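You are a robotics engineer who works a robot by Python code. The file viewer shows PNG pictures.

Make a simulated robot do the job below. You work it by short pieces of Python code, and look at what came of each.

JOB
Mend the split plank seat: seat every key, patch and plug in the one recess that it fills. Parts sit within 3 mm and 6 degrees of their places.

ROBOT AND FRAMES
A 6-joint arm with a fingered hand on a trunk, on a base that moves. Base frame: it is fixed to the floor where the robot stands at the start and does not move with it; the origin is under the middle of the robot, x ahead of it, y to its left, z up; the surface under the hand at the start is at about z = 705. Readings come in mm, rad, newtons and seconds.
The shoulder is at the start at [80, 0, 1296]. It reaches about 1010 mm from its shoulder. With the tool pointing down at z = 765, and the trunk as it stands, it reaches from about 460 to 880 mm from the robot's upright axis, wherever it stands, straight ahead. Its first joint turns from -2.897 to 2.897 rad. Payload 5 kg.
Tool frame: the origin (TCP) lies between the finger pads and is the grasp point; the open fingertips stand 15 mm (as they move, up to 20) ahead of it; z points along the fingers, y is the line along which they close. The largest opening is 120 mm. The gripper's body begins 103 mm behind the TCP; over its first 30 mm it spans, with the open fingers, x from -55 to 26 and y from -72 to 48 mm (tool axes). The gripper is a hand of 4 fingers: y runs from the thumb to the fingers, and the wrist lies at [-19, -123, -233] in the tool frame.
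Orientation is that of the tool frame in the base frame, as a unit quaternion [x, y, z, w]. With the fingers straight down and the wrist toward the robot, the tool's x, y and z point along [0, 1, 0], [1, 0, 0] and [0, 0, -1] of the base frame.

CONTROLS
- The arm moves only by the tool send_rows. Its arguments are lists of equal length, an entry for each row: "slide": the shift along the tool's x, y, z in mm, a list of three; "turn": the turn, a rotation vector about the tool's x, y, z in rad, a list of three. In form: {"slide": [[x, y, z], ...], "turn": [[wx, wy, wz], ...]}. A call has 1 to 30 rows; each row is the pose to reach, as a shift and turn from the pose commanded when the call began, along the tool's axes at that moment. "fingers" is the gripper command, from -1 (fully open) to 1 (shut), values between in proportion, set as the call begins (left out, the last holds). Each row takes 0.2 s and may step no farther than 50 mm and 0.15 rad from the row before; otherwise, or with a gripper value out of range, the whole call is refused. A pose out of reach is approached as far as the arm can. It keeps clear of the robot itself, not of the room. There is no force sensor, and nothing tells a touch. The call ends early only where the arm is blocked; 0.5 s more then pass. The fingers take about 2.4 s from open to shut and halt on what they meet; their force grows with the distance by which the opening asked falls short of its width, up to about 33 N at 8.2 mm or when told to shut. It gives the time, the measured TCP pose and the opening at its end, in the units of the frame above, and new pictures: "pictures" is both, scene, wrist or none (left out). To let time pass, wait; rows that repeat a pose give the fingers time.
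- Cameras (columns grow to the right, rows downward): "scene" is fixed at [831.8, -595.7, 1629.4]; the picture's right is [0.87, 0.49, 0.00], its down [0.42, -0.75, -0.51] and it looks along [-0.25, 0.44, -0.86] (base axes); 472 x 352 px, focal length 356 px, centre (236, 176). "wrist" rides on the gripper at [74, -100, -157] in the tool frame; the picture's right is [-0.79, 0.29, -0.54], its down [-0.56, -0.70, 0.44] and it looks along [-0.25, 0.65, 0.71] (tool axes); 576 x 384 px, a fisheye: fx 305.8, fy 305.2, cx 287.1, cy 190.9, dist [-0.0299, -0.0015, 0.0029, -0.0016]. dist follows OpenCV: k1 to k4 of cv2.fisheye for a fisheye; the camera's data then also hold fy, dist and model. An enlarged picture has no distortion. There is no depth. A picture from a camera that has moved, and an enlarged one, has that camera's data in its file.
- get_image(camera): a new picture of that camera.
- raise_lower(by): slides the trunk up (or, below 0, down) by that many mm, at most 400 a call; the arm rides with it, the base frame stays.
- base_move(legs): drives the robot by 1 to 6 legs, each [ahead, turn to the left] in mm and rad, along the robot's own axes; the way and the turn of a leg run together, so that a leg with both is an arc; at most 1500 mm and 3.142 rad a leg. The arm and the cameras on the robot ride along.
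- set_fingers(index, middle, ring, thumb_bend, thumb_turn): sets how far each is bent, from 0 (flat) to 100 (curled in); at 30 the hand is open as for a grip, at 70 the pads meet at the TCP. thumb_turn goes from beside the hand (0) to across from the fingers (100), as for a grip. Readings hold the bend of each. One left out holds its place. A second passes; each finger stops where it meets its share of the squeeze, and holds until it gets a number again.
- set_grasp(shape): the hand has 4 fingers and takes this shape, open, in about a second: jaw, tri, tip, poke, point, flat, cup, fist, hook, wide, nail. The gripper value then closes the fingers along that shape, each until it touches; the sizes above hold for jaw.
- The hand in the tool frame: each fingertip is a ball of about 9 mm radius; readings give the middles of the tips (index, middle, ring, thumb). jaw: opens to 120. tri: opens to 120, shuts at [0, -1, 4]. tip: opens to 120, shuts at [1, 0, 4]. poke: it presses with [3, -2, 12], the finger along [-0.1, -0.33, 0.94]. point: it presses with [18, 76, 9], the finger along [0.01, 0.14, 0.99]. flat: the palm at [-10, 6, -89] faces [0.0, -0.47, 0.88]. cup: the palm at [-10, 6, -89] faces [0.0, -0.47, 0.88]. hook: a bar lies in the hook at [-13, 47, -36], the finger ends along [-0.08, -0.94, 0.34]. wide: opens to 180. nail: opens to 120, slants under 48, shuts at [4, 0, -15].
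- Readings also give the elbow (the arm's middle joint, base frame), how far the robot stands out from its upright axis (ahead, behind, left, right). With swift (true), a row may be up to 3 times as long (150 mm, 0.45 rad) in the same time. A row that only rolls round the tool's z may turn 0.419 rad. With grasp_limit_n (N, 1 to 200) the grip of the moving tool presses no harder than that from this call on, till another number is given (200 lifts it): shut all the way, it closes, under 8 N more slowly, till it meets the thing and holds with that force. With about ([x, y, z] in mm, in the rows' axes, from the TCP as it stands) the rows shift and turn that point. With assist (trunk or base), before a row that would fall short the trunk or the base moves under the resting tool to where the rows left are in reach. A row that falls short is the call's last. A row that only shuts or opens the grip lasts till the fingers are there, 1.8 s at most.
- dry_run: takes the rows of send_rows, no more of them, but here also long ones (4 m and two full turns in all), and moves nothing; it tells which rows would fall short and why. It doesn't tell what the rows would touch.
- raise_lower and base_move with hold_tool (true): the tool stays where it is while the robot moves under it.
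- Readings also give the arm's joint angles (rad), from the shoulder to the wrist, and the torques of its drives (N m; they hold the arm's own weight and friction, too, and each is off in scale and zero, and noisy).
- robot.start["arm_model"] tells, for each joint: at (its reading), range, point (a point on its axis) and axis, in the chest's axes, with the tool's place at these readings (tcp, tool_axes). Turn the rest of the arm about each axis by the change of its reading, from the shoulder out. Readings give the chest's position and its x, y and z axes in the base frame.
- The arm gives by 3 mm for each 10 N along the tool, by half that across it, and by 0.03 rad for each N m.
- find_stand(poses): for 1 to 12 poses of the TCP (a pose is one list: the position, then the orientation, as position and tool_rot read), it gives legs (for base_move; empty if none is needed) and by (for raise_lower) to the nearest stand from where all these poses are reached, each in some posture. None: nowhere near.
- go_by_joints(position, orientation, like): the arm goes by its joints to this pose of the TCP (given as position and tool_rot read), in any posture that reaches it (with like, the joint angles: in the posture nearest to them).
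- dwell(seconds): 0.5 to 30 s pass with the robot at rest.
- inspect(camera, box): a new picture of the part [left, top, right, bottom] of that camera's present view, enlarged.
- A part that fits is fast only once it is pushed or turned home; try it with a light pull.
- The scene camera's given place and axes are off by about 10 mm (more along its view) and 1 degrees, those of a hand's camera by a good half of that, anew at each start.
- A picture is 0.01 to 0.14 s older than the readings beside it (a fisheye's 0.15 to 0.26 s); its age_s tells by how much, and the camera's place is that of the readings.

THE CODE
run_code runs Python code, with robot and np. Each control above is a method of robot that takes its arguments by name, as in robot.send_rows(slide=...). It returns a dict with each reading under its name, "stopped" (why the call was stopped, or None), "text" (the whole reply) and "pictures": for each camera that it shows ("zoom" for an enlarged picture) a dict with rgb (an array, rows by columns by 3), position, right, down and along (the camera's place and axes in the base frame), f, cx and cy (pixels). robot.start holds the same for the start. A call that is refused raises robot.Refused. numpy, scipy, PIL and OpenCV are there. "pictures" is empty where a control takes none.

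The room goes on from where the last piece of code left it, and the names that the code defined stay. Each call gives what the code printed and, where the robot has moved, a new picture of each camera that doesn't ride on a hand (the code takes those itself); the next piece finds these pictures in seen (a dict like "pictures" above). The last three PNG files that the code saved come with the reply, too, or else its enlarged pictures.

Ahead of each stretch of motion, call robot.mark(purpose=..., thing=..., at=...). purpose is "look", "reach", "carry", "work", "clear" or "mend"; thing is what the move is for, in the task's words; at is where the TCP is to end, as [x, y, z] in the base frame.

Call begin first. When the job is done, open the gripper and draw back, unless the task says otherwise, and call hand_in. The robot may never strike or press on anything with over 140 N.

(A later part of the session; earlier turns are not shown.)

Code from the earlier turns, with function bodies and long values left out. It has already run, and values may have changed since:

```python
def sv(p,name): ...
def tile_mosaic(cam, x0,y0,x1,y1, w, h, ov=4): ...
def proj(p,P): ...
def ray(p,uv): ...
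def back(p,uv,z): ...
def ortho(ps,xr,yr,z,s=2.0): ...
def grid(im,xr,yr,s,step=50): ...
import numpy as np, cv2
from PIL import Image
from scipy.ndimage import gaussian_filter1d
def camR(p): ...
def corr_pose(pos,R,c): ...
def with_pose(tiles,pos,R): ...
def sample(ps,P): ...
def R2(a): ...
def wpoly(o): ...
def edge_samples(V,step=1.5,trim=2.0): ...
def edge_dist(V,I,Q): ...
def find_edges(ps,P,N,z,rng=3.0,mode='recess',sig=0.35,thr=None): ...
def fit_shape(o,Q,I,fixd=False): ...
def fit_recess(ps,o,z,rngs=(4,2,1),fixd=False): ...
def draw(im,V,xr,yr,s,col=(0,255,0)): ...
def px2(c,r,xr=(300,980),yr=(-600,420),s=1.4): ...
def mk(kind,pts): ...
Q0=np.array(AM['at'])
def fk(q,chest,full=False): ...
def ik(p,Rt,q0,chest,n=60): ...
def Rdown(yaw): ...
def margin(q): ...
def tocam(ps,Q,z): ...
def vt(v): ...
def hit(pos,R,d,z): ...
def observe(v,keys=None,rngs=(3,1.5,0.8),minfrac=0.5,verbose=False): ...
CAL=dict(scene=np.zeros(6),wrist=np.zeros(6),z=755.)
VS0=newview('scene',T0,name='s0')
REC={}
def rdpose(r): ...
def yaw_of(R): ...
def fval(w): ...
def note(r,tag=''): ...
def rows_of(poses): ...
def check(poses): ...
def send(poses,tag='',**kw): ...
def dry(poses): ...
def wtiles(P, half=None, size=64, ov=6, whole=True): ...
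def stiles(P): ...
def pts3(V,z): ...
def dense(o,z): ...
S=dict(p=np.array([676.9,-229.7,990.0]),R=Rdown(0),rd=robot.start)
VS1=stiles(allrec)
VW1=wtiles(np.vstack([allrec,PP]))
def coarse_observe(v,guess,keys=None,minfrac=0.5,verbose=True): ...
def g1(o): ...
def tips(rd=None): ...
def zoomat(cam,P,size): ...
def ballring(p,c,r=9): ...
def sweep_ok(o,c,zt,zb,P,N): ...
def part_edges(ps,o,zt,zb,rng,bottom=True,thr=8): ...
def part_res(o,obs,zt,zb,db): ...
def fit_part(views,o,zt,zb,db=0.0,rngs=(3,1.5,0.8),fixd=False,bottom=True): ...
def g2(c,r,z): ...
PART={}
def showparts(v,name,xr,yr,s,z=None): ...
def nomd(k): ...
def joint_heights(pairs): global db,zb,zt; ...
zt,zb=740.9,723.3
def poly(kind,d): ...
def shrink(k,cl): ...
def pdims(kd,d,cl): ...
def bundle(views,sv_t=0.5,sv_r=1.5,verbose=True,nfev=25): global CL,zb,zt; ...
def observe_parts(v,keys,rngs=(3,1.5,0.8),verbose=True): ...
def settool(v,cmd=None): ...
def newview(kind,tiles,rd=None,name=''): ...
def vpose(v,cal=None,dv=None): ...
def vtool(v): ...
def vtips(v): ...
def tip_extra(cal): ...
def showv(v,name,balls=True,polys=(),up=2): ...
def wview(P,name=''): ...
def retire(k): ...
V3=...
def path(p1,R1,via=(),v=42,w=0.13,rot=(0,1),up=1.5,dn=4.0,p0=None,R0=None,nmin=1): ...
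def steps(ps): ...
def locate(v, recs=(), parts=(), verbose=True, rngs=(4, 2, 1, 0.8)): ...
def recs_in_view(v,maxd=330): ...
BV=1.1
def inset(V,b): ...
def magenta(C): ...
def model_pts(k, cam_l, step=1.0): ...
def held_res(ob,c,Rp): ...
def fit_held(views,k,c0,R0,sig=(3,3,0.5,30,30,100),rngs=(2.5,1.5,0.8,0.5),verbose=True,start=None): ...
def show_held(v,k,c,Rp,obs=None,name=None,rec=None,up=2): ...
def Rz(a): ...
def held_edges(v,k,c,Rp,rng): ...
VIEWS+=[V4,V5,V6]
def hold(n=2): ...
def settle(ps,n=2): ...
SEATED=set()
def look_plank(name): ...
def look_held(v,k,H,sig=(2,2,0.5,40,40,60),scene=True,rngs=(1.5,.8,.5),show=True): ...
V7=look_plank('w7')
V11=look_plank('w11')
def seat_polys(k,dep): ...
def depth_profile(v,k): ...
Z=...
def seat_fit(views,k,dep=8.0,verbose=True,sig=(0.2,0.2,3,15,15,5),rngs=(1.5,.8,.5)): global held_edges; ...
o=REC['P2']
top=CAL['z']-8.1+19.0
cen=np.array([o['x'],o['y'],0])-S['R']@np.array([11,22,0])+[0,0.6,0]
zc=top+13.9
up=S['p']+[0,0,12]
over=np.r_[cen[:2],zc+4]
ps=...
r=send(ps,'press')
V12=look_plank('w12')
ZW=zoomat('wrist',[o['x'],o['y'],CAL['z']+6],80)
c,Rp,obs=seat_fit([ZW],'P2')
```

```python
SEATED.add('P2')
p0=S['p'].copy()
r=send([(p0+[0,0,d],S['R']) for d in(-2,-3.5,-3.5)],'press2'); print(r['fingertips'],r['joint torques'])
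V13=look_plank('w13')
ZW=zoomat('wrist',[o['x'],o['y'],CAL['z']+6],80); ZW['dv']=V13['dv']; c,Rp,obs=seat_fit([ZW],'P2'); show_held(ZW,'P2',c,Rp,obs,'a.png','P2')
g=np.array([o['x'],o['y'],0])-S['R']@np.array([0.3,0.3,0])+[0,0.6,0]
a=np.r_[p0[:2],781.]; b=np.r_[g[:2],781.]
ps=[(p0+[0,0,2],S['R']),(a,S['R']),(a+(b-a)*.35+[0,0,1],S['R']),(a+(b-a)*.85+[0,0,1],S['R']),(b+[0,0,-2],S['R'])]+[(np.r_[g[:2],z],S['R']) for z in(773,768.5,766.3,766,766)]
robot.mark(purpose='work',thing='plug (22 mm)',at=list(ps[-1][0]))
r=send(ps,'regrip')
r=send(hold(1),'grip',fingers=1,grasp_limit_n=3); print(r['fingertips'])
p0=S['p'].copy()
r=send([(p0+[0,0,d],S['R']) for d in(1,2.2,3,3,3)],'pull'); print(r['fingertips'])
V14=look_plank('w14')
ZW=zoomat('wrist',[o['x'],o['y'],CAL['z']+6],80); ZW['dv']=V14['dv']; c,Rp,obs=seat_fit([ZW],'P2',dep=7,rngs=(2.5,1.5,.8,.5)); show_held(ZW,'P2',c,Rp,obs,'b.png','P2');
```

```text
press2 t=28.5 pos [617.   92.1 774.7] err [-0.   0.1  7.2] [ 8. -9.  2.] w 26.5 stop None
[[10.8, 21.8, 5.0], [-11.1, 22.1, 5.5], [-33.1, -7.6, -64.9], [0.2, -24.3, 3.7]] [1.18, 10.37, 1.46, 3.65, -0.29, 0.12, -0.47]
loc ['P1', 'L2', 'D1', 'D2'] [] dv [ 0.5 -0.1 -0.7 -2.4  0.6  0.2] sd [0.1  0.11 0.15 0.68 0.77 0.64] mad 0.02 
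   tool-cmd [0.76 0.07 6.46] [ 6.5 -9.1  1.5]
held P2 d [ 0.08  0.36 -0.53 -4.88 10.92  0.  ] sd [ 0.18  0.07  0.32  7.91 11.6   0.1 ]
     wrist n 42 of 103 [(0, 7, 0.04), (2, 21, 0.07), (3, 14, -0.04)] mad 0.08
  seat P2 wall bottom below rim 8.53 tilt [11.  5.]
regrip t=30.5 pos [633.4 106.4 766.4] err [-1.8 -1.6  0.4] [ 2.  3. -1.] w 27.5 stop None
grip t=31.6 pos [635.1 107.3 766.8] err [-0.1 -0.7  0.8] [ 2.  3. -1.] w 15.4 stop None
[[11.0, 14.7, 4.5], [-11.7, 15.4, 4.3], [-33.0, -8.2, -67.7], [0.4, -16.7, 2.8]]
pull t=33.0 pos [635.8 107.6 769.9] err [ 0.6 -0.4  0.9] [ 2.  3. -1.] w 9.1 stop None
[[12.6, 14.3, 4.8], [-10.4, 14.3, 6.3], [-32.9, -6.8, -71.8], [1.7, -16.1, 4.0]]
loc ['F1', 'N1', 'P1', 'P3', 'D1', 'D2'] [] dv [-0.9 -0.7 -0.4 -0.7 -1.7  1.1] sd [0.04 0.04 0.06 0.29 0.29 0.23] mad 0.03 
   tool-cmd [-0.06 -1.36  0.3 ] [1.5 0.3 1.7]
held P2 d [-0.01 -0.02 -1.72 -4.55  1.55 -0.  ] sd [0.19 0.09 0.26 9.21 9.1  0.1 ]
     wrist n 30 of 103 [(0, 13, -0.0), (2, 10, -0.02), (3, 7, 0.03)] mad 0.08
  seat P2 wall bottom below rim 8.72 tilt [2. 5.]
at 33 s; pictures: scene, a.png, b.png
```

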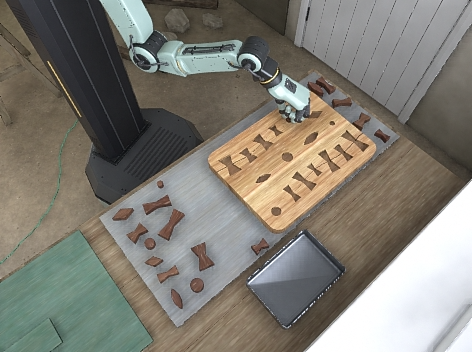

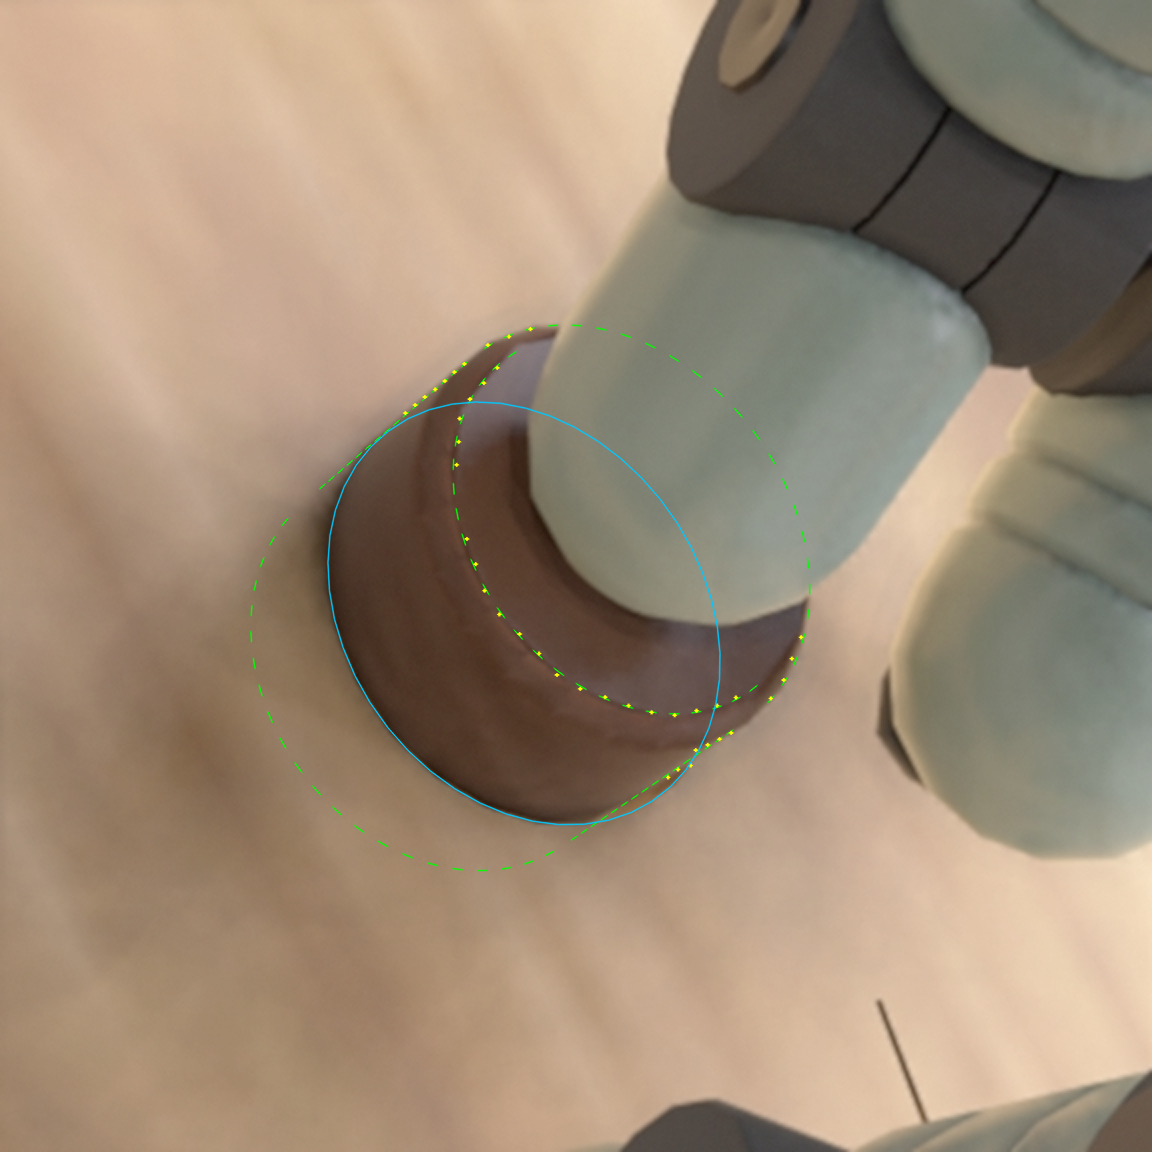

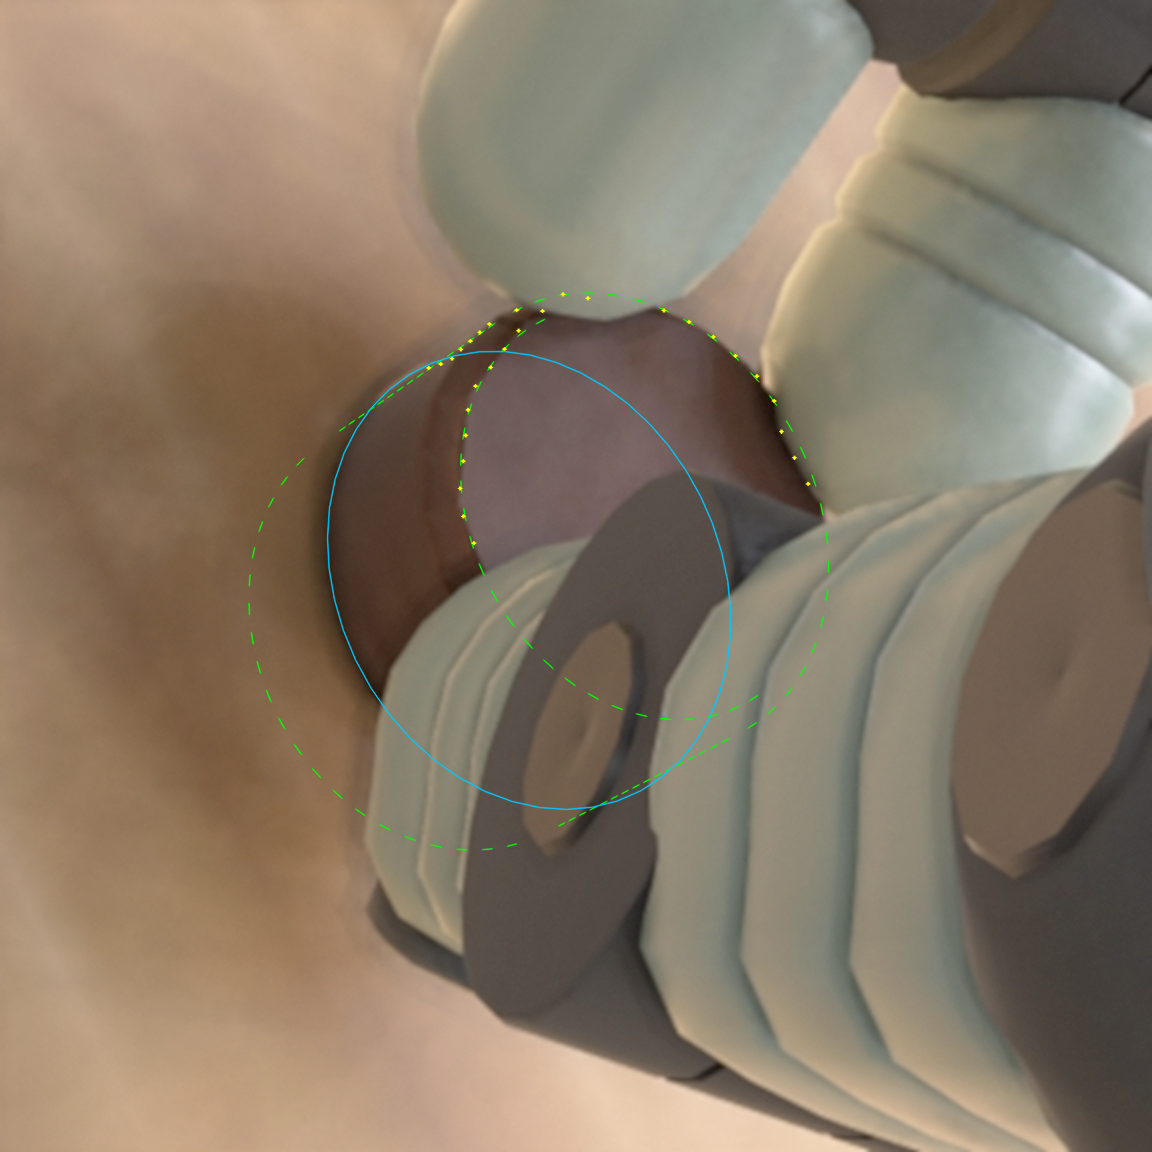

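```python
VIEWS+=[V7,V11]
bundle(VIEWS,0.7,3,verbose=True)
xr=(440,960);yr=(-300,400);s=2
im=ortho(vt(VS1)+vt(VS0)*0,xr,yr,CAL['z'],s); im0=ortho(vt(VS0),xr,yr,CAL['z'],s)
for k,o in PART.items():
    if k not in SEATED: draw(im0,wpoly(o),xr,yr,s)
Image.fromarray(grid(im0,xr,yr,s)).save('a.png')
ZS=zoomat('scene',S['p']+[0,0,30],78); showv(ZS,'b.png')
ZW2=zoomat('wrist',S['p']+[15,0,20],170); ZW2['dv']=V14['dv']; showv(ZW2,'c.png');
```

```text
it 2 scene [  6.2  -5.1 -22.4 -18.9  -0.6  -0.3] +- [1.1 1.6 1.3 0.3 0.7 1. ]
wrist [-1.   6.8  2.7  2.5 14.   0.3] +- [0.6 0.6 1.9 1.1 1.1 1.2]
z 752.31 +- 1.6 zt 738.98 zb 721.03 cl 0.31 xy sd [1.4 0.8]
   s0 [0. 0. 0. 0. 0. 0.] [0.03 0.1 ]
   s1 [0. 0. 0. 0. 0. 0.] [0.04 0.  ]
   w0 [-0.  -1.  -0.1  0.7 -1.   1.6] [0.04 0.12]
   w1 [-0.1  0.6  0.9  1.4 -1.6  2.2] [0.04 0.14]
   w2 [ 0.6  0.4  1.4  1.5 -0.6 -8.8] [0.02 0.07]
   g [-0.5  0.4 -0.2 -0.8 -2.3  0.2] [0.04 0.03]
   w3 [-0.2  0.3 -1.  -0.8  0.6  0.4] [0.03 0.08]
   s2 [0. 0. 0. 0. 0. 0.] [0.   0.07]
   w4 [ 0.6 -0.2 -0.5  0.2 -0.7  2.1] [0.03 0.49]
   w5 [-0.1 -0.1 -0.6 -0.7  0.2  1.1] [0.02 0.  ]
   w6 [-0.1 -0.3  0.6 -2.5  1.  -0.6] [0.02 0.  ]
   w7 [-0.6  0.1 -0.1 -0.3  0.3  0.9] [0.02 0.  ]
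   w11 [ 0.4 -0.3 -0.6 -0.1  0.8  0.5] [0.02 0.  ]
at 33 s; pictures: a.png, b.png, c.png
```

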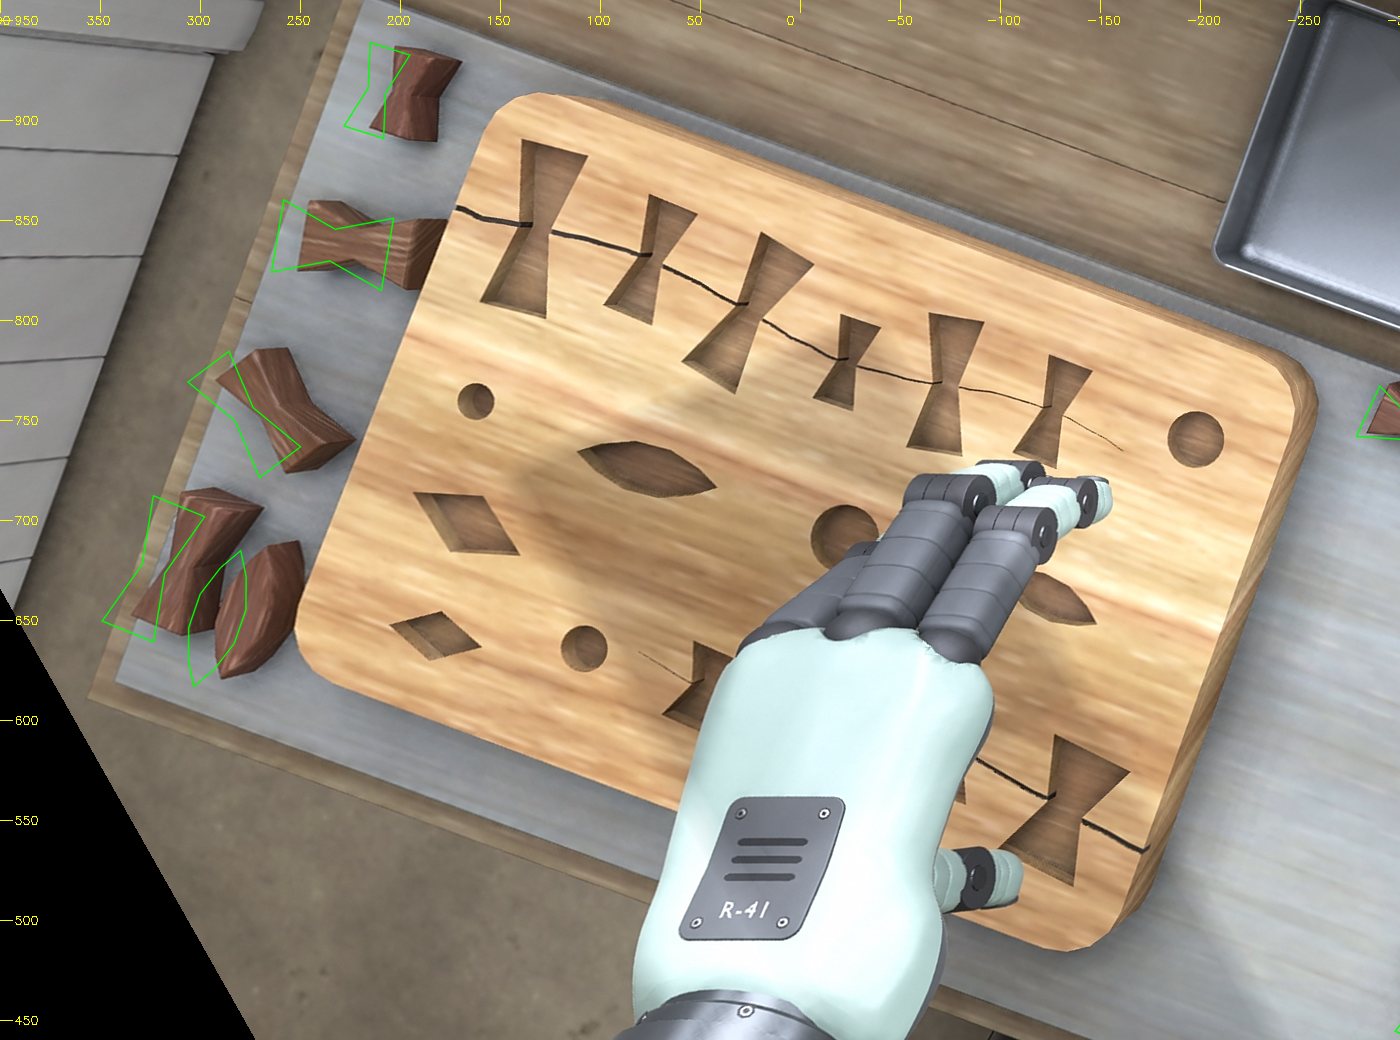

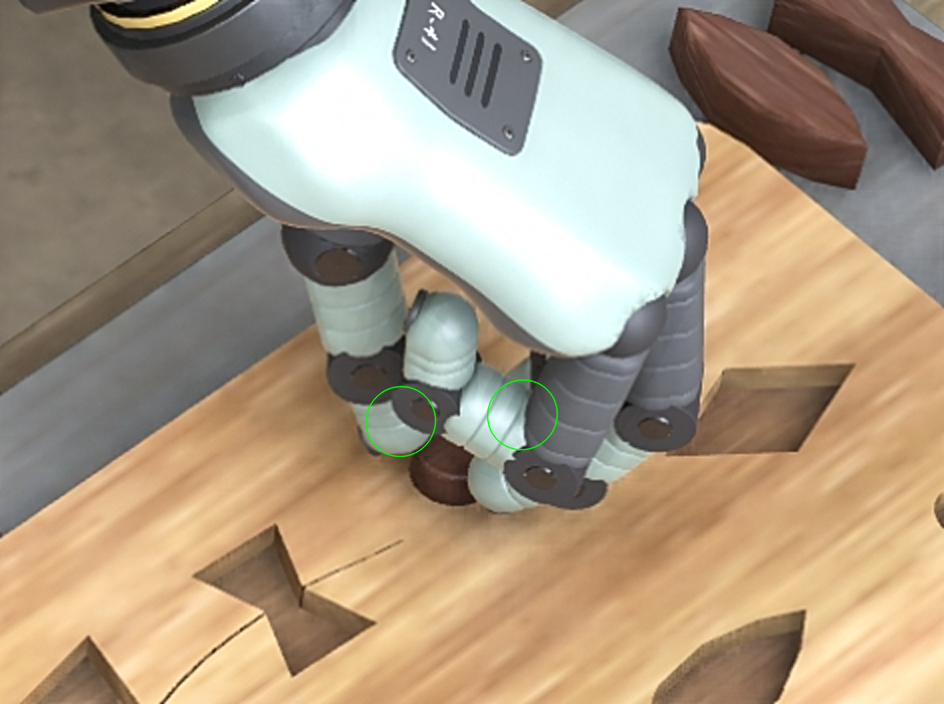

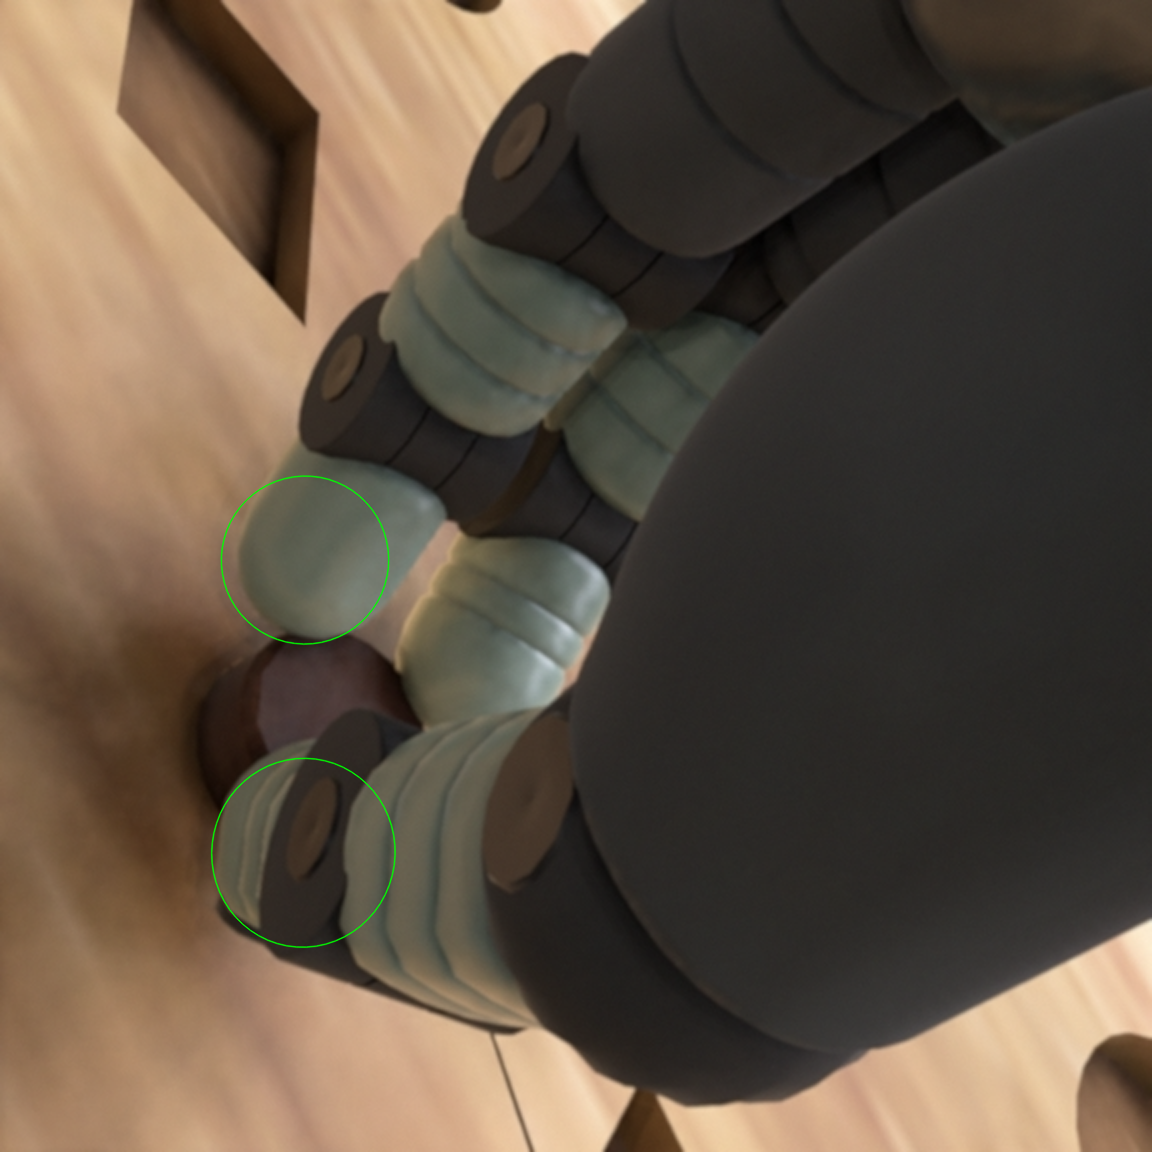

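```python
p,R=vtool(ZW2); t=vt(ZW2)[0]
for nm,uv,x in(('DIP',(342,368),22),('PIP',(520,142),23),('thIP',(311,828),12.5),('thMCP',(530,800),14)):
    d=R.T@ray(t,(np.array(uv)+.5)/2-.5); c=R.T@(t['position']-p); print(nm,np.round(c+d*(x-c[0])/d[0],1))
print(S['rd']['fingertips'])
PL=np.array([px2(c,r,(440,960),(-300,400),2) for c,r in[(492,115),(520,95),(560,95),(1270,358),(1295,385),(1295,420),(1115,915),(1090,945),(1050,950),(325,680),(298,650),(298,615)]])
print(PL)
def yawrange(p,cz,base=(0,0,0),mm=0.12):
    Rh=Rz(base[2]); pl=Rh.T@(np.array(p,float)-[base[0],base[1],cz]); a0=int(round(np.degrees(np.arctan2(pl[1],pl[0]))/5)*5)
    q00,e=ik(pl,Rdown(np.radians(a0)),Q0,np.zeros(3),200); ok=[]
    if e>0.5: return None
    for sg in(1,-1):
        q=q00.copy()
        for a in range(a0,a0+sg*190,sg*5):
            q,e=ik(pl,Rdown(np.radians(a)),q,np.zeros(3))
            if e>0.5 or margin(q)<mm or q[3]<0.3: break
            ok.append(a+int(round(np.degrees(base[2]))))
    return (min(ok),max(ok)) if ok else None
def both(o,zs,cz,base):
    rs=[yawrange([o['x'],o['y'],z],cz,base) for z in zs]
    return None if None in rs else (max(r[0] for r in rs),min(r[1] for r in rs))
for base in((0,0,0),(90,0,0)):
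  print('base',base)
  for k in PART:
    if k in SEATED: continue
    print(k,'part a %.0f rec a %.0f'%(np.degrees(PART[k]['a']),np.degrees(REC[k]['a'])),'|',[(cz,both(PART[k],(738,790),cz,base),both(REC[k],(762,800),cz,base)) for cz in(1220,1296,1370)])
```

```text
DIP [22.  27.  -9.6]
PIP [ 23.   41.6 -36.3]
thIP [ 12.5 -27.6 -20.4]
thMCP [ 14.  -37.9 -56.1]
[[12.6, 14.3, 4.8], [-10.4, 14.3, 6.3], [-32.9, -6.8, -71.8], [1.7, -16.1, 4.0]]
[[ 902.5  154. ]
 [ 912.5  140. ]
 [ 912.5  120. ]
 [ 781.  -235. ]
 [ 767.5 -247.5]
 [ 750.  -247.5]
 [ 502.5 -157.5]
 [ 487.5 -145. ]
 [ 485.  -125. ]
 [ 620.   237.5]
 [ 635.   251. ]
 [ 652.5  251. ]]
base (0, 0, 0)
F4 part a -17 rec a -18 | [(1220, None, (-100, 80)), (1296, None, (-90, 65)), (1370, None, (-70, 50))]
N4 part a -36 rec a -26 | [(1220, (-125, 50), (-60, 30)), (1296, (-125, 35), (-80, 55)), (1370, (-110, 15), (-100, 75))]
P3 part a 0 rec a -0 | [(1220, (-115, 20), (-70, 70)), (1296, (-100, 5), (-90, 110)), (1370, (-75, -20), (-110, 90))]
L2 part a -30 rec a 62 | [(1220, (-110, 5), (-75, 55)), (1296, (-95, -10), (-95, 85)), (1370, None, (-130, 90))]
F6 part a 58 rec a -20 | [(1220, (-145, 35), (-105, 75)), (1296, (-130, 20), (-100, 65)), (1370, (-110, 5), (-85, 45))]
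D2 part a 38 rec a 77 | [(1220, (-125, 55), (-45, 85)), (1296, (-150, 40), (-65, 110)), (1370, (-130, 20), (-100, 120))]
F1 part a 93 rec a -14 | [(1220, (-100, 25), (-55, 55)), (1296, (-120, 45), (-35, 40)), (1370, (-140, 70), None)]
P4 part a -0 rec a 0 | [(1220, (-115, 25), (-120, 70)), (1296, (-135, 55), (-105, 55)), (1370, (-155, 45), (-90, 40))]
N3 part a 78 rec a -17 | [(1220, (-110, 15), (-55, 40)), (1296, (-130, 35), (-75, 65)), (1370, (-150, 60), (-95, 85))]
F3 part a 53 rec a -31 | [(1220, (-90, 5), (-85, 70)), (1296, (-110, 30), (-70, 60)), (1370, (-130, 50), (-55, 40))]
P1 part a 0 rec a 0 | [(1220, (-80, 0), (-85, 95)), (1296, (-105, 25), (-75, 80)), (1370, (-120, 40), (-55, 65))]
D1 part a 60 rec a 60 | [(1220, (-105, -5), (-60, 100)), (1296, (-125, 20), (-85, 110)), (1370, (-145, 40), (-80, 95))]
N1 part a 65 rec a -23 | [(1220, (-105, 40), (-45, 60)), (1296, (-90, 25), (-65, 85)), (1370, (-65, 0), (-85, 110))]
N2 part a 80 rec a -10 | [(1220, (-35, 50), (-50, 50)), (1296, (-10, 25), (-70, 75)), (1370, None, (-90, 95))]
F2 part a 37 rec a -22 | [(1220, (-60, 85), (-70, 60)), (1296, (-45, 70), (-55, 50)), (1370, (-25, 50), (-30, 25))]
F5 part a -22 rec a -9 | [(1220, (-60, 115), (-110, 80)), (1296, (-60, 100), (-95, 65)), (1370, (-45, 80), (-80, 50))]
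L1 part a -19 rec a 76 | [(1220, (-50, 120), (-70, 100)), (1296, (-80, 115), (-100, 100)), (1370, (-60, 100), (-85, 80))]
base (90, 0, 0)
F4 part a -17 rec a -18 | [(1220, (-45, 60), (-70, 70)), (1296, (-25, 40), (-90, 105)), (1370, None, (-110, 90))]
N4 part a -36 rec a -26 | [(1220, (-110, 35), (-55, 15)), (1296, (-130, 65), (-80, 40)), (1370, (-145, 45), (-95, 60))]
P3 part a 0 rec a -0 | [(1220, (-135, 45), (-50, 50)), (1296, (-135, 30), (-70, 70)), (1370, (-115, 10), (-90, 95))]
L2 part a -30 rec a 62 | [(1220, (-145, 30), (-60, 35)), (1296, (-130, 15), (-80, 60)), (1370, (-110, -5), (-100, 80))]
F6 part a 58 rec a -20 | [(1220, (-125, 35), (-75, 60)), (1296, (-150, 45), (-95, 85)), (1370, (-145, 25), (-130, 85))]
D2 part a 38 rec a 77 | [(1220, (-120, 20), (-25, 70)), (1296, (-140, 45), (-45, 95)), (1370, (-165, 40), (-65, 115))]
F1 part a 93 rec a -14 | [(1220, (-95, 5), (-85, 95)), (1296, (-115, 25), (-80, 85)), (1370, (-135, 45), (-60, 65))]
P4 part a -0 rec a 0 | [(1220, (-110, 5), (-85, 55)), (1296, (-130, 25), (-105, 80)), (1370, (-150, 55), (-130, 75))]
N3 part a 78 rec a -17 | [(1220, (-110, -5), (-45, 25)), (1296, (-130, 15), (-70, 50)), (1370, (-150, 40), (-85, 70))]
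F3 part a 53 rec a -31 | [(1220, (-95, -10), (-70, 85)), (1296, (-115, 10), (-90, 100)), (1370, (-130, 30), (-95, 85))]
P1 part a 0 rec a 0 | [(1220, None, (-50, 90)), (1296, (-110, 10), (-70, 125)), (1370, (-125, 25), (-95, 105))]
D1 part a 60 rec a 60 | [(1220, (-110, -20), (-35, 75)), (1296, (-130, 5), (-55, 100)), (1370, (-145, 25), (-80, 130))]
N1 part a 65 rec a -23 | [(1220, (-105, 75), (-35, 45)), (1296, (-130, 55), (-55, 70)), (1370, (-110, 40), (-75, 90))]
N2 part a 80 rec a -10 | [(1220, (-70, 95), (-40, 35)), (1296, (-60, 80), (-60, 60)), (1370, (-40, 60), (-80, 80))]
F2 part a 37 rec a -22 | [(1220, (-50, 125), (-75, 105)), (1296, (-80, 115), (-95, 90)), (1370, (-60, 95), (-80, 75))]
F5 part a -22 rec a -9 | [(1220, (-35, 105), (-70, 65)), (1296, (-55, 140), (-90, 95)), (1370, (-75, 120), (-120, 90))]
L1 part a -19 rec a 76 | [(1220, (-30, 95), (-50, 70)), (1296, (-45, 120), (-70, 90)), (1370, (-70, 140), (-90, 130))]
at 33 s; pictures: none, as the robot has not moved
```

```python
r=robot.inspect(camera='scene',box=[40,80,250,240]); ZB=r['pictures']['zoom']; v=newview('scene',[ZB])
xr=(-450,600);yr=(-600,600)
im=ortho(vt(v),xr,yr,150,0.9); im=(255*(im/255.)**.6).astype(np.uint8); Image.fromarray(grid(im,xr,yr,0.9,100)).save('a.png')
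r=robot.inspect(camera='wrist',box=[0,30,200,384]); im=r['pictures']['zoom']['rgb']; Image.fromarray((255*(im/255.)**.6).astype(np.uint8)).save('b.png')
xr=(690,900);yr=(-460,-190)
ims=[grid(ortho(vt(vv),xr,yr,z,2.5),xr,yr,2.5,25) for vv,z in((VS0,765),(VW1,765),(VS0,720),(VW1,720))]
Image.fromarray(np.vstack([np.hstack(ims[:2]),np.hstack(ims[2:])])).save('c.png')
```

```text
at 33 s; pictures: a.png, b.png, c.png
```

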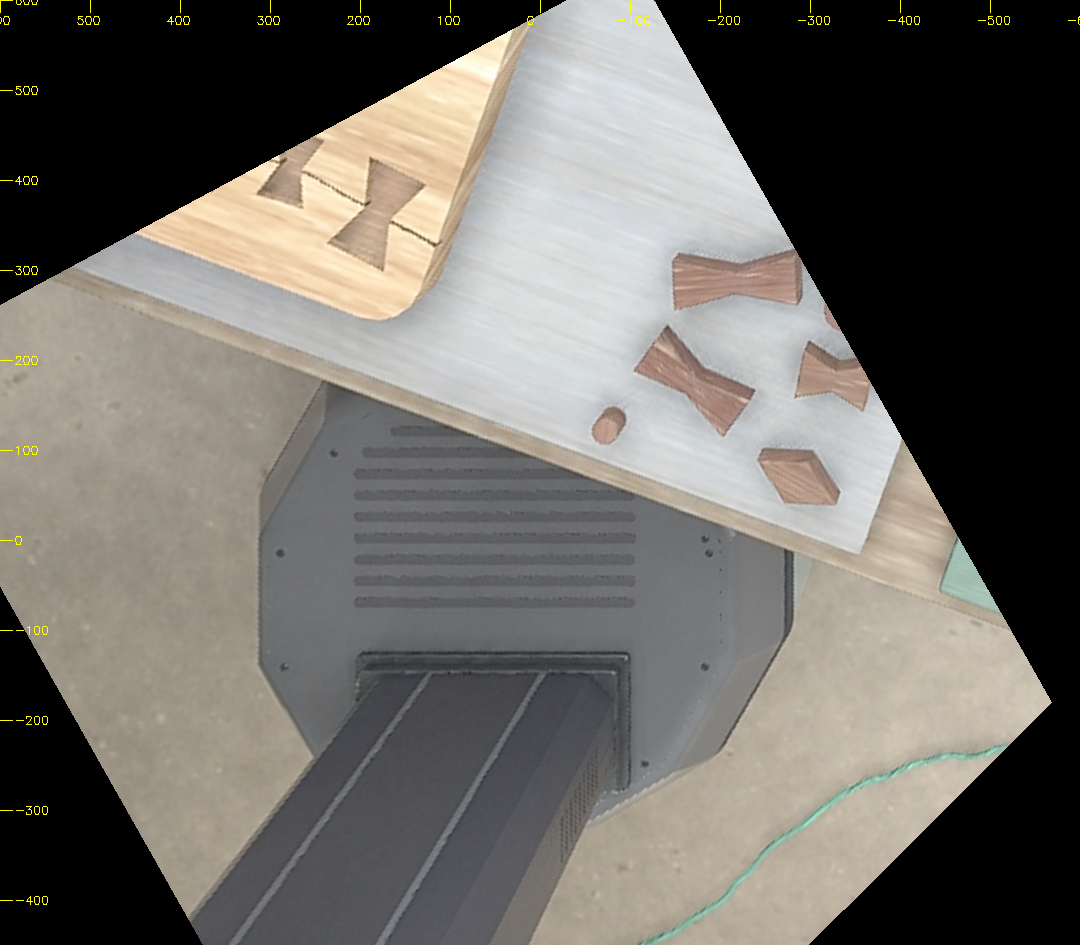

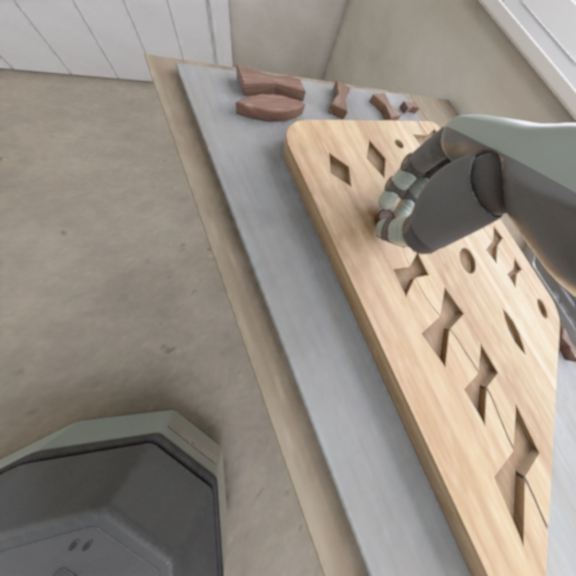

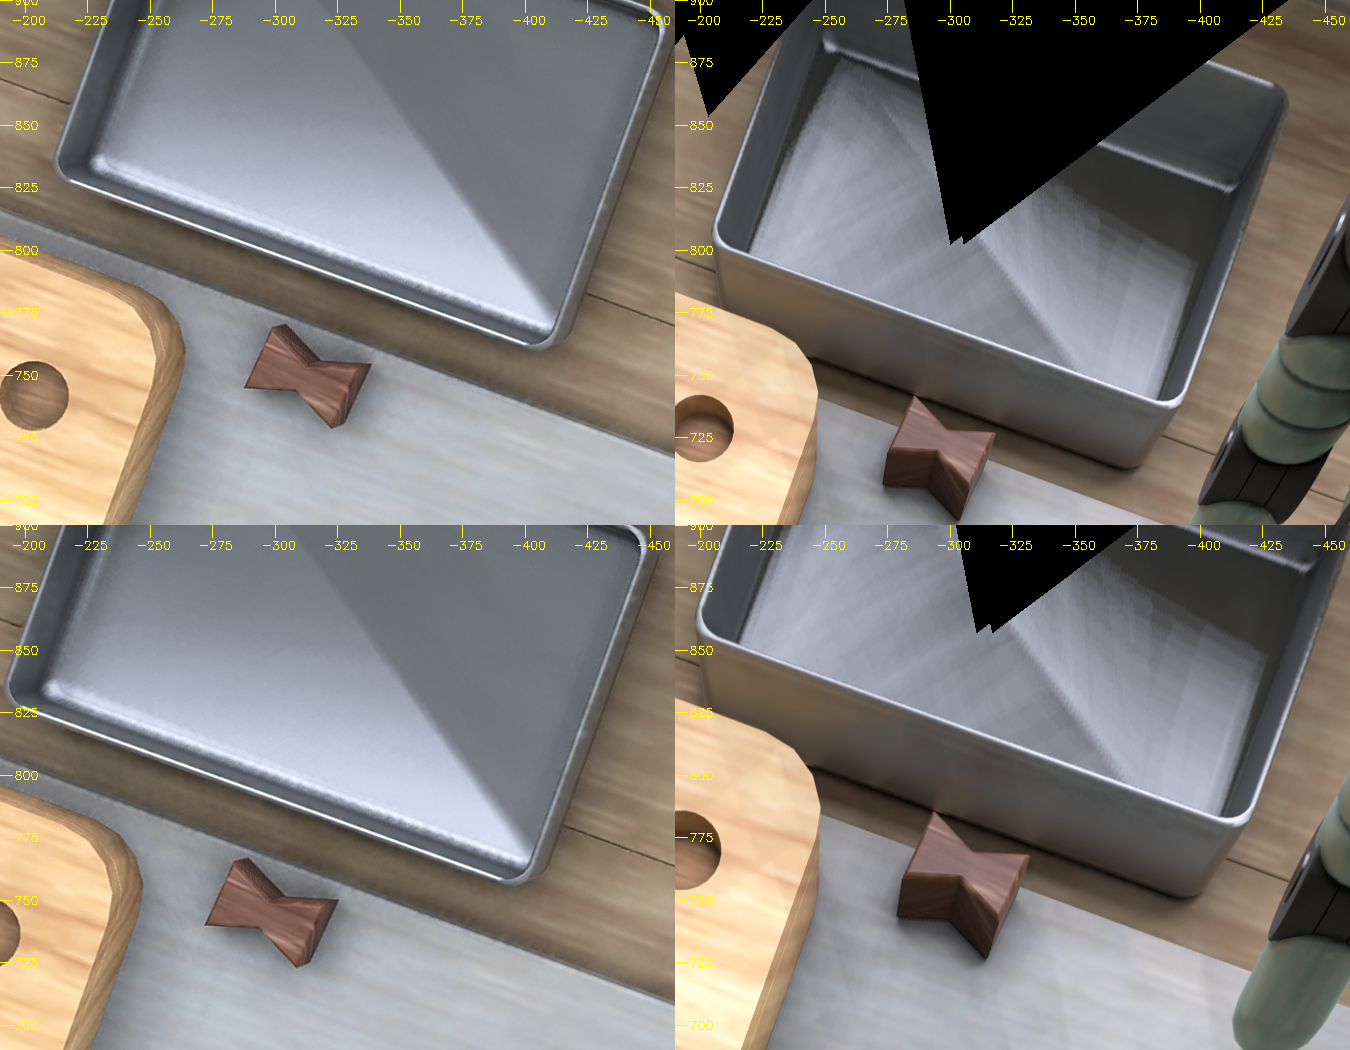

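```python
g=robot.get_image(camera='wrist')['pictures']['wrist']; v=newview('wrist',[g,r['pictures']['zoom']],S['rd']); v['tiles']=v['tiles'][1:]
xr=(-100,800);yr=(-400,900)
im=ortho(vt(v),xr,yr,0,0.8); im=(255*(im/255.)**.6).astype(np.uint8); Image.fromarray(grid(im,xr,yr,0.8,100)).save('a.png')
lib11=r'''
TRAY=np.array([[832,-208],[760,-404],[900,-455],[972,-259.]])[::1]
def sdist(V,P):
    c=V.astype(np.float32); return np.array([-cv2.pointPolygonTest(c,(float(p[0]),float(p[1])),True) for p in P])
def prism_d(V,top,P):
    d=sdist(V,P[:,:2]); h=P[:,2]-top
    return np.where((d>0)&(h>0),np.hypot(d,h),np.maximum(d,h))
def hand_pts(yf,yt):
    P=[];Rr=[]
    for x in(11.2,-11.2):
        a=np.array([x,yf,4.5]); b=a+[0,12.7,-14.4]; c=b+[0,14.6,-26.7]
        for f in np.linspace(0,1,4): P+=[a+(b-a)*f,b+(c-b)*f]; Rr+=[9+1.2*f,10.5]
    a=np.array([0,yt,3.]); b=a+[0,-11.5,-24.4]; c=b+[0,-10,-36]
    for f in np.linspace(0,1,5): P+=[a+(b-a)*f,b+(c-b)*f]; Rr+=[9.5+1.5*f,12]
    return np.array(P),np.array(Rr)
def obstacles(skip,remaining,seated):
    O=[('plank',PL,CAL['z']),('tray',TRAY,744)]
    O+=[(k,wpoly(PART[k]),zt+BV) for k in remaining if k!=skip]
    O+=[('s'+k,wpoly(REC[k]),CAL['z']+10.5) for k in seated if k!=skip]
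    return O
def clearance(p,R,yf,yt,O):
    P,Rr=hand_pts(yf,yt); W=p+P@R.T; best=(99,'')
    for n,V,top in O:
        if sdist(V,p[None,:2])[0]>110: continue
        best=min(best,(round(float((prism_d(V,top,W)-Rr).min()),1),n))
    return best
def contacts(k,gam,off=(0,0)):
    # tip-centre y at touch (index, middle, thumb) for tool y at angle gam from the part's axis
    V=poly(PART[k]['kind'],PART[k]['d'])@R2(-gam).T   # first coordinate along tool y, second along tool x
    V=V-np.array([off[1],off[0]]); out=[]
    for x,sg in((11.2,1),(-11.2,1),(0,-1)):
        ys=np.arange(70,-5,-.1)*sg; d=sdist(V,np.c_[ys,np.full(len(ys),x)]); i=np.argmax(d<=9); out.append(ys[i] if (d<=9).any() else np.nan)
    return np.round(out,1)
'''
exec(lib11); open('lib11.py','w').write(lib11)
rem=[k for k in PART if k not in SEATED]
for k in rem:
    o=PART[k]
    if o['kind']=='plug': gams=np.arange(-120,60,30)
    elif o['kind']=='key': gams=[0,90,180,-90]
    elif o['kind']=='lens': gams=[90,-90]
    else:
        h=np.degrees(np.arctan2(o['d'][1],o['d'][0])); gams=[90,-90,90-h,90+h,-90-h,-90+h]
    out=[]
    for gm in gams:
        c=contacts(k,np.radians(gm)); yaw=(np.degrees(o['a'])+gm+180)%360-180
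        if abs(yaw)>140: continue
        yf=np.nanmax(c[:2]); cl=clearance(np.array([o['x'],o['y'],zt+BV-1]),Rdown(np.radians(yaw)),yf+4,c[2]-4,obstacles(k,rem,[]))
        out.append('g%.0f yaw%.0f %s %s'%(gm,yaw,c,cl))
    print(k,np.round(o['d'],1)); [print('     ',s) for s in out]
```

```text
F4 [43.7 20.7  9.1]
      g0 yaw-17 [ 30.8  30.8 -30.8] (19.0, 'N2')
      g90 yaw73 [ 16.8  16.8 -13.8] (17.9, 'plank')
      g-90 yaw-107 [ 16.8  16.8 -13.8] (9.3, 'plank')
N4 [63.8 41.7 18.3]
      g0 yaw-36 [ 40.8  40.8 -40.8] (4.4, 'P3')
      g90 yaw54 [ 22.8  22.8 -18.7] (31.0, 'F6')
      g-90 yaw-126 [ 22.8  22.8 -18.7] (21.8, 'F6')
P3 [33.7]
      g-120 yaw-120 [ 23.2  23.2 -25.8] (2.1, 'L2')
      g-90 yaw-90 [ 23.2  23.2 -25.8] (1.9, 'L2')
      g-60 yaw-60 [ 23.2  23.2 -25.8] (-3.5, 'N4')
      g-30 yaw-30 [ 23.2  23.2 -25.8] (12.9, 'N4')
      g0 yaw0 [ 23.2  23.2 -25.8] (12.2, 'F6')
      g30 yaw30 [ 23.2  23.2 -25.8] (13.2, 'L2')
L2 [55.8 19.5]
      g90 yaw60 [ 17.7  17.7 -18.7] (1.7, 'P3')
      g-90 yaw-120 [ 17.7  17.7 -18.7] (5.6, 'P3')
F6 [51.8 22.7 10. ]
      g0 yaw58 [ 34.8  34.8 -34.8] (20.2, 'N4')
      g180 yaw-122 [ 34.8  34.8 -34.8] (20.1, 'D2')
      g-90 yaw-32 [ 17.   17.  -14.2] (1.2, 'L2')
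D2 [46.7 24.9]
      g90 yaw128 [ 16.6  16.6 -21.4] (-1.0, 'P4')
      g-90 yaw-52 [ 16.6  16.6 -21.4] (-1.9, 'F6')
      g62 yaw100 [ 18.2  19.9 -19.9] (-0.6, 'P4')
      g-118 yaw-80 [ 18.2  19.9 -19.9] (1.9, 'F6')
      g-62 yaw-24 [ 19.9  18.2 -19.9] (-4.9, 'F6')
F1 [83.8 33.8 14.8]
      g0 yaw93 [ 50.8  50.8 -50.8] (3.2, 'P4')
      g180 yaw-87 [ 50.8  50.8 -50.8] (-5.6, 'P4')
      g-90 yaw3 [ 19.1  19.1 -16.6] (33.0, 'F3')
P4 [27.7]
      g-120 yaw-120 [ 19.9  19.9 -22.8] (-3.3, 'F1')
      g-90 yaw-90 [ 19.9  19.9 -22.8] (-5.4, 'F1')
      g-60 yaw-60 [ 19.9  19.9 -22.8] (-3.2, 'D2')
      g-30 yaw-30 [ 19.9  19.9 -22.8] (-1.7, 'D2')
      g0 yaw-0 [ 19.9  19.9 -22.8] (0.3, 'N3')
      g30 yaw30 [ 19.9  19.9 -22.8] (-2.2, 'F1')
N3 [47.7 32.6 14.3]
      g0 yaw78 [ 32.8  32.8 -32.8] (5.8, 'F3')
      g180 yaw-102 [ 32.8  32.8 -32.8] (17.4, 'F3')
      g-90 yaw-12 [ 21.   21.  -16.7] (-4.5, 'P4')
F3 [75.7 30.7 13.4]
      g0 yaw53 [ 46.8  46.8 -46.8] (8.1, 'D1')
      g180 yaw-127 [ 46.8  46.8 -46.8] (-2.0, 'D1')
      g-90 yaw-37 [ 18.4  18.4 -15.9] (12.8, 'F1')
P1 [17.7]
      g-120 yaw-120 [ 13.8  13.8 -17.8] (26.8, 'F3')
      g-90 yaw-90 [ 13.8  13.8 -17.8] (13.6, 'F3')
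      g-60 yaw-60 [ 13.8  13.8 -17.8] (5.9, 'F3')
      g-30 yaw-30 [ 13.8  13.8 -17.8] (7.7, 'F3')
      g0 yaw0 [ 13.8  13.8 -17.8] (5.1, 'F3')
      g30 yaw30 [ 13.8  13.8 -17.8] (16.0, 'F3')
D1 [61.7 31.8]
      g-90 yaw-30 [ 20.2  20.2 -24.9] (12.4, 'N3')
      g63 yaw123 [ 22.2  23.1 -23.1] (24.0, 'N3')
      g-117 yaw-57 [ 22.2  23.1 -23.1] (14.8, 'N3')
      g-63 yaw-2 [ 23.1  22.2 -23.1] (10.3, 'N3')
N1 [39.9 27.8 12.2]
      g0 yaw65 [ 28.9  28.9 -28.9] (-3.5, 'plank')
      g180 yaw-115 [ 28.9  28.9 -28.9] (4.6, 'plank')
      g-90 yaw-25 [ 20.1  20.1 -15.7] (1.3, 'tray')
N2 [55.7 36.6 16.1]
      g0 yaw80 [ 36.8  36.8 -36.8] (-7.5, 'plank')
      g180 yaw-100 [ 36.8  36.8 -36.8] (-13.8, 'plank')
      g-90 yaw-10 [ 21.7  21.7 -17.6] (10.4, 'F4')
F2 [59.7 25.7 11.2]
      g0 yaw37 [ 38.8  38.8 -38.8] (5.3, 'plank')
      g90 yaw127 [ 17.5  17.5 -14.8] (11.1, 'F5')
      g-90 yaw-53 [ 17.5  17.5 -14.8] (21.1, 'plank')
F5 [67.7 27.7 12.1]
      g0 yaw-22 [ 42.8  42.8 -42.8] (8.2, 'F2')
      g90 yaw68 [ 17.8  17.8 -15.3] (-4.6, 'L1')
      g-90 yaw-112 [ 17.8  17.8 -15.3] (-8.6, 'L1')
L1 [71.9 24.2]
      g90 yaw71 [ 20.7  20.7 -21. ] (-10.1, 'F5')
      g-90 yaw-109 [ 20.7  20.7 -21. ] (-9.2, 'plank')
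at 33 s; pictures: a.png
```

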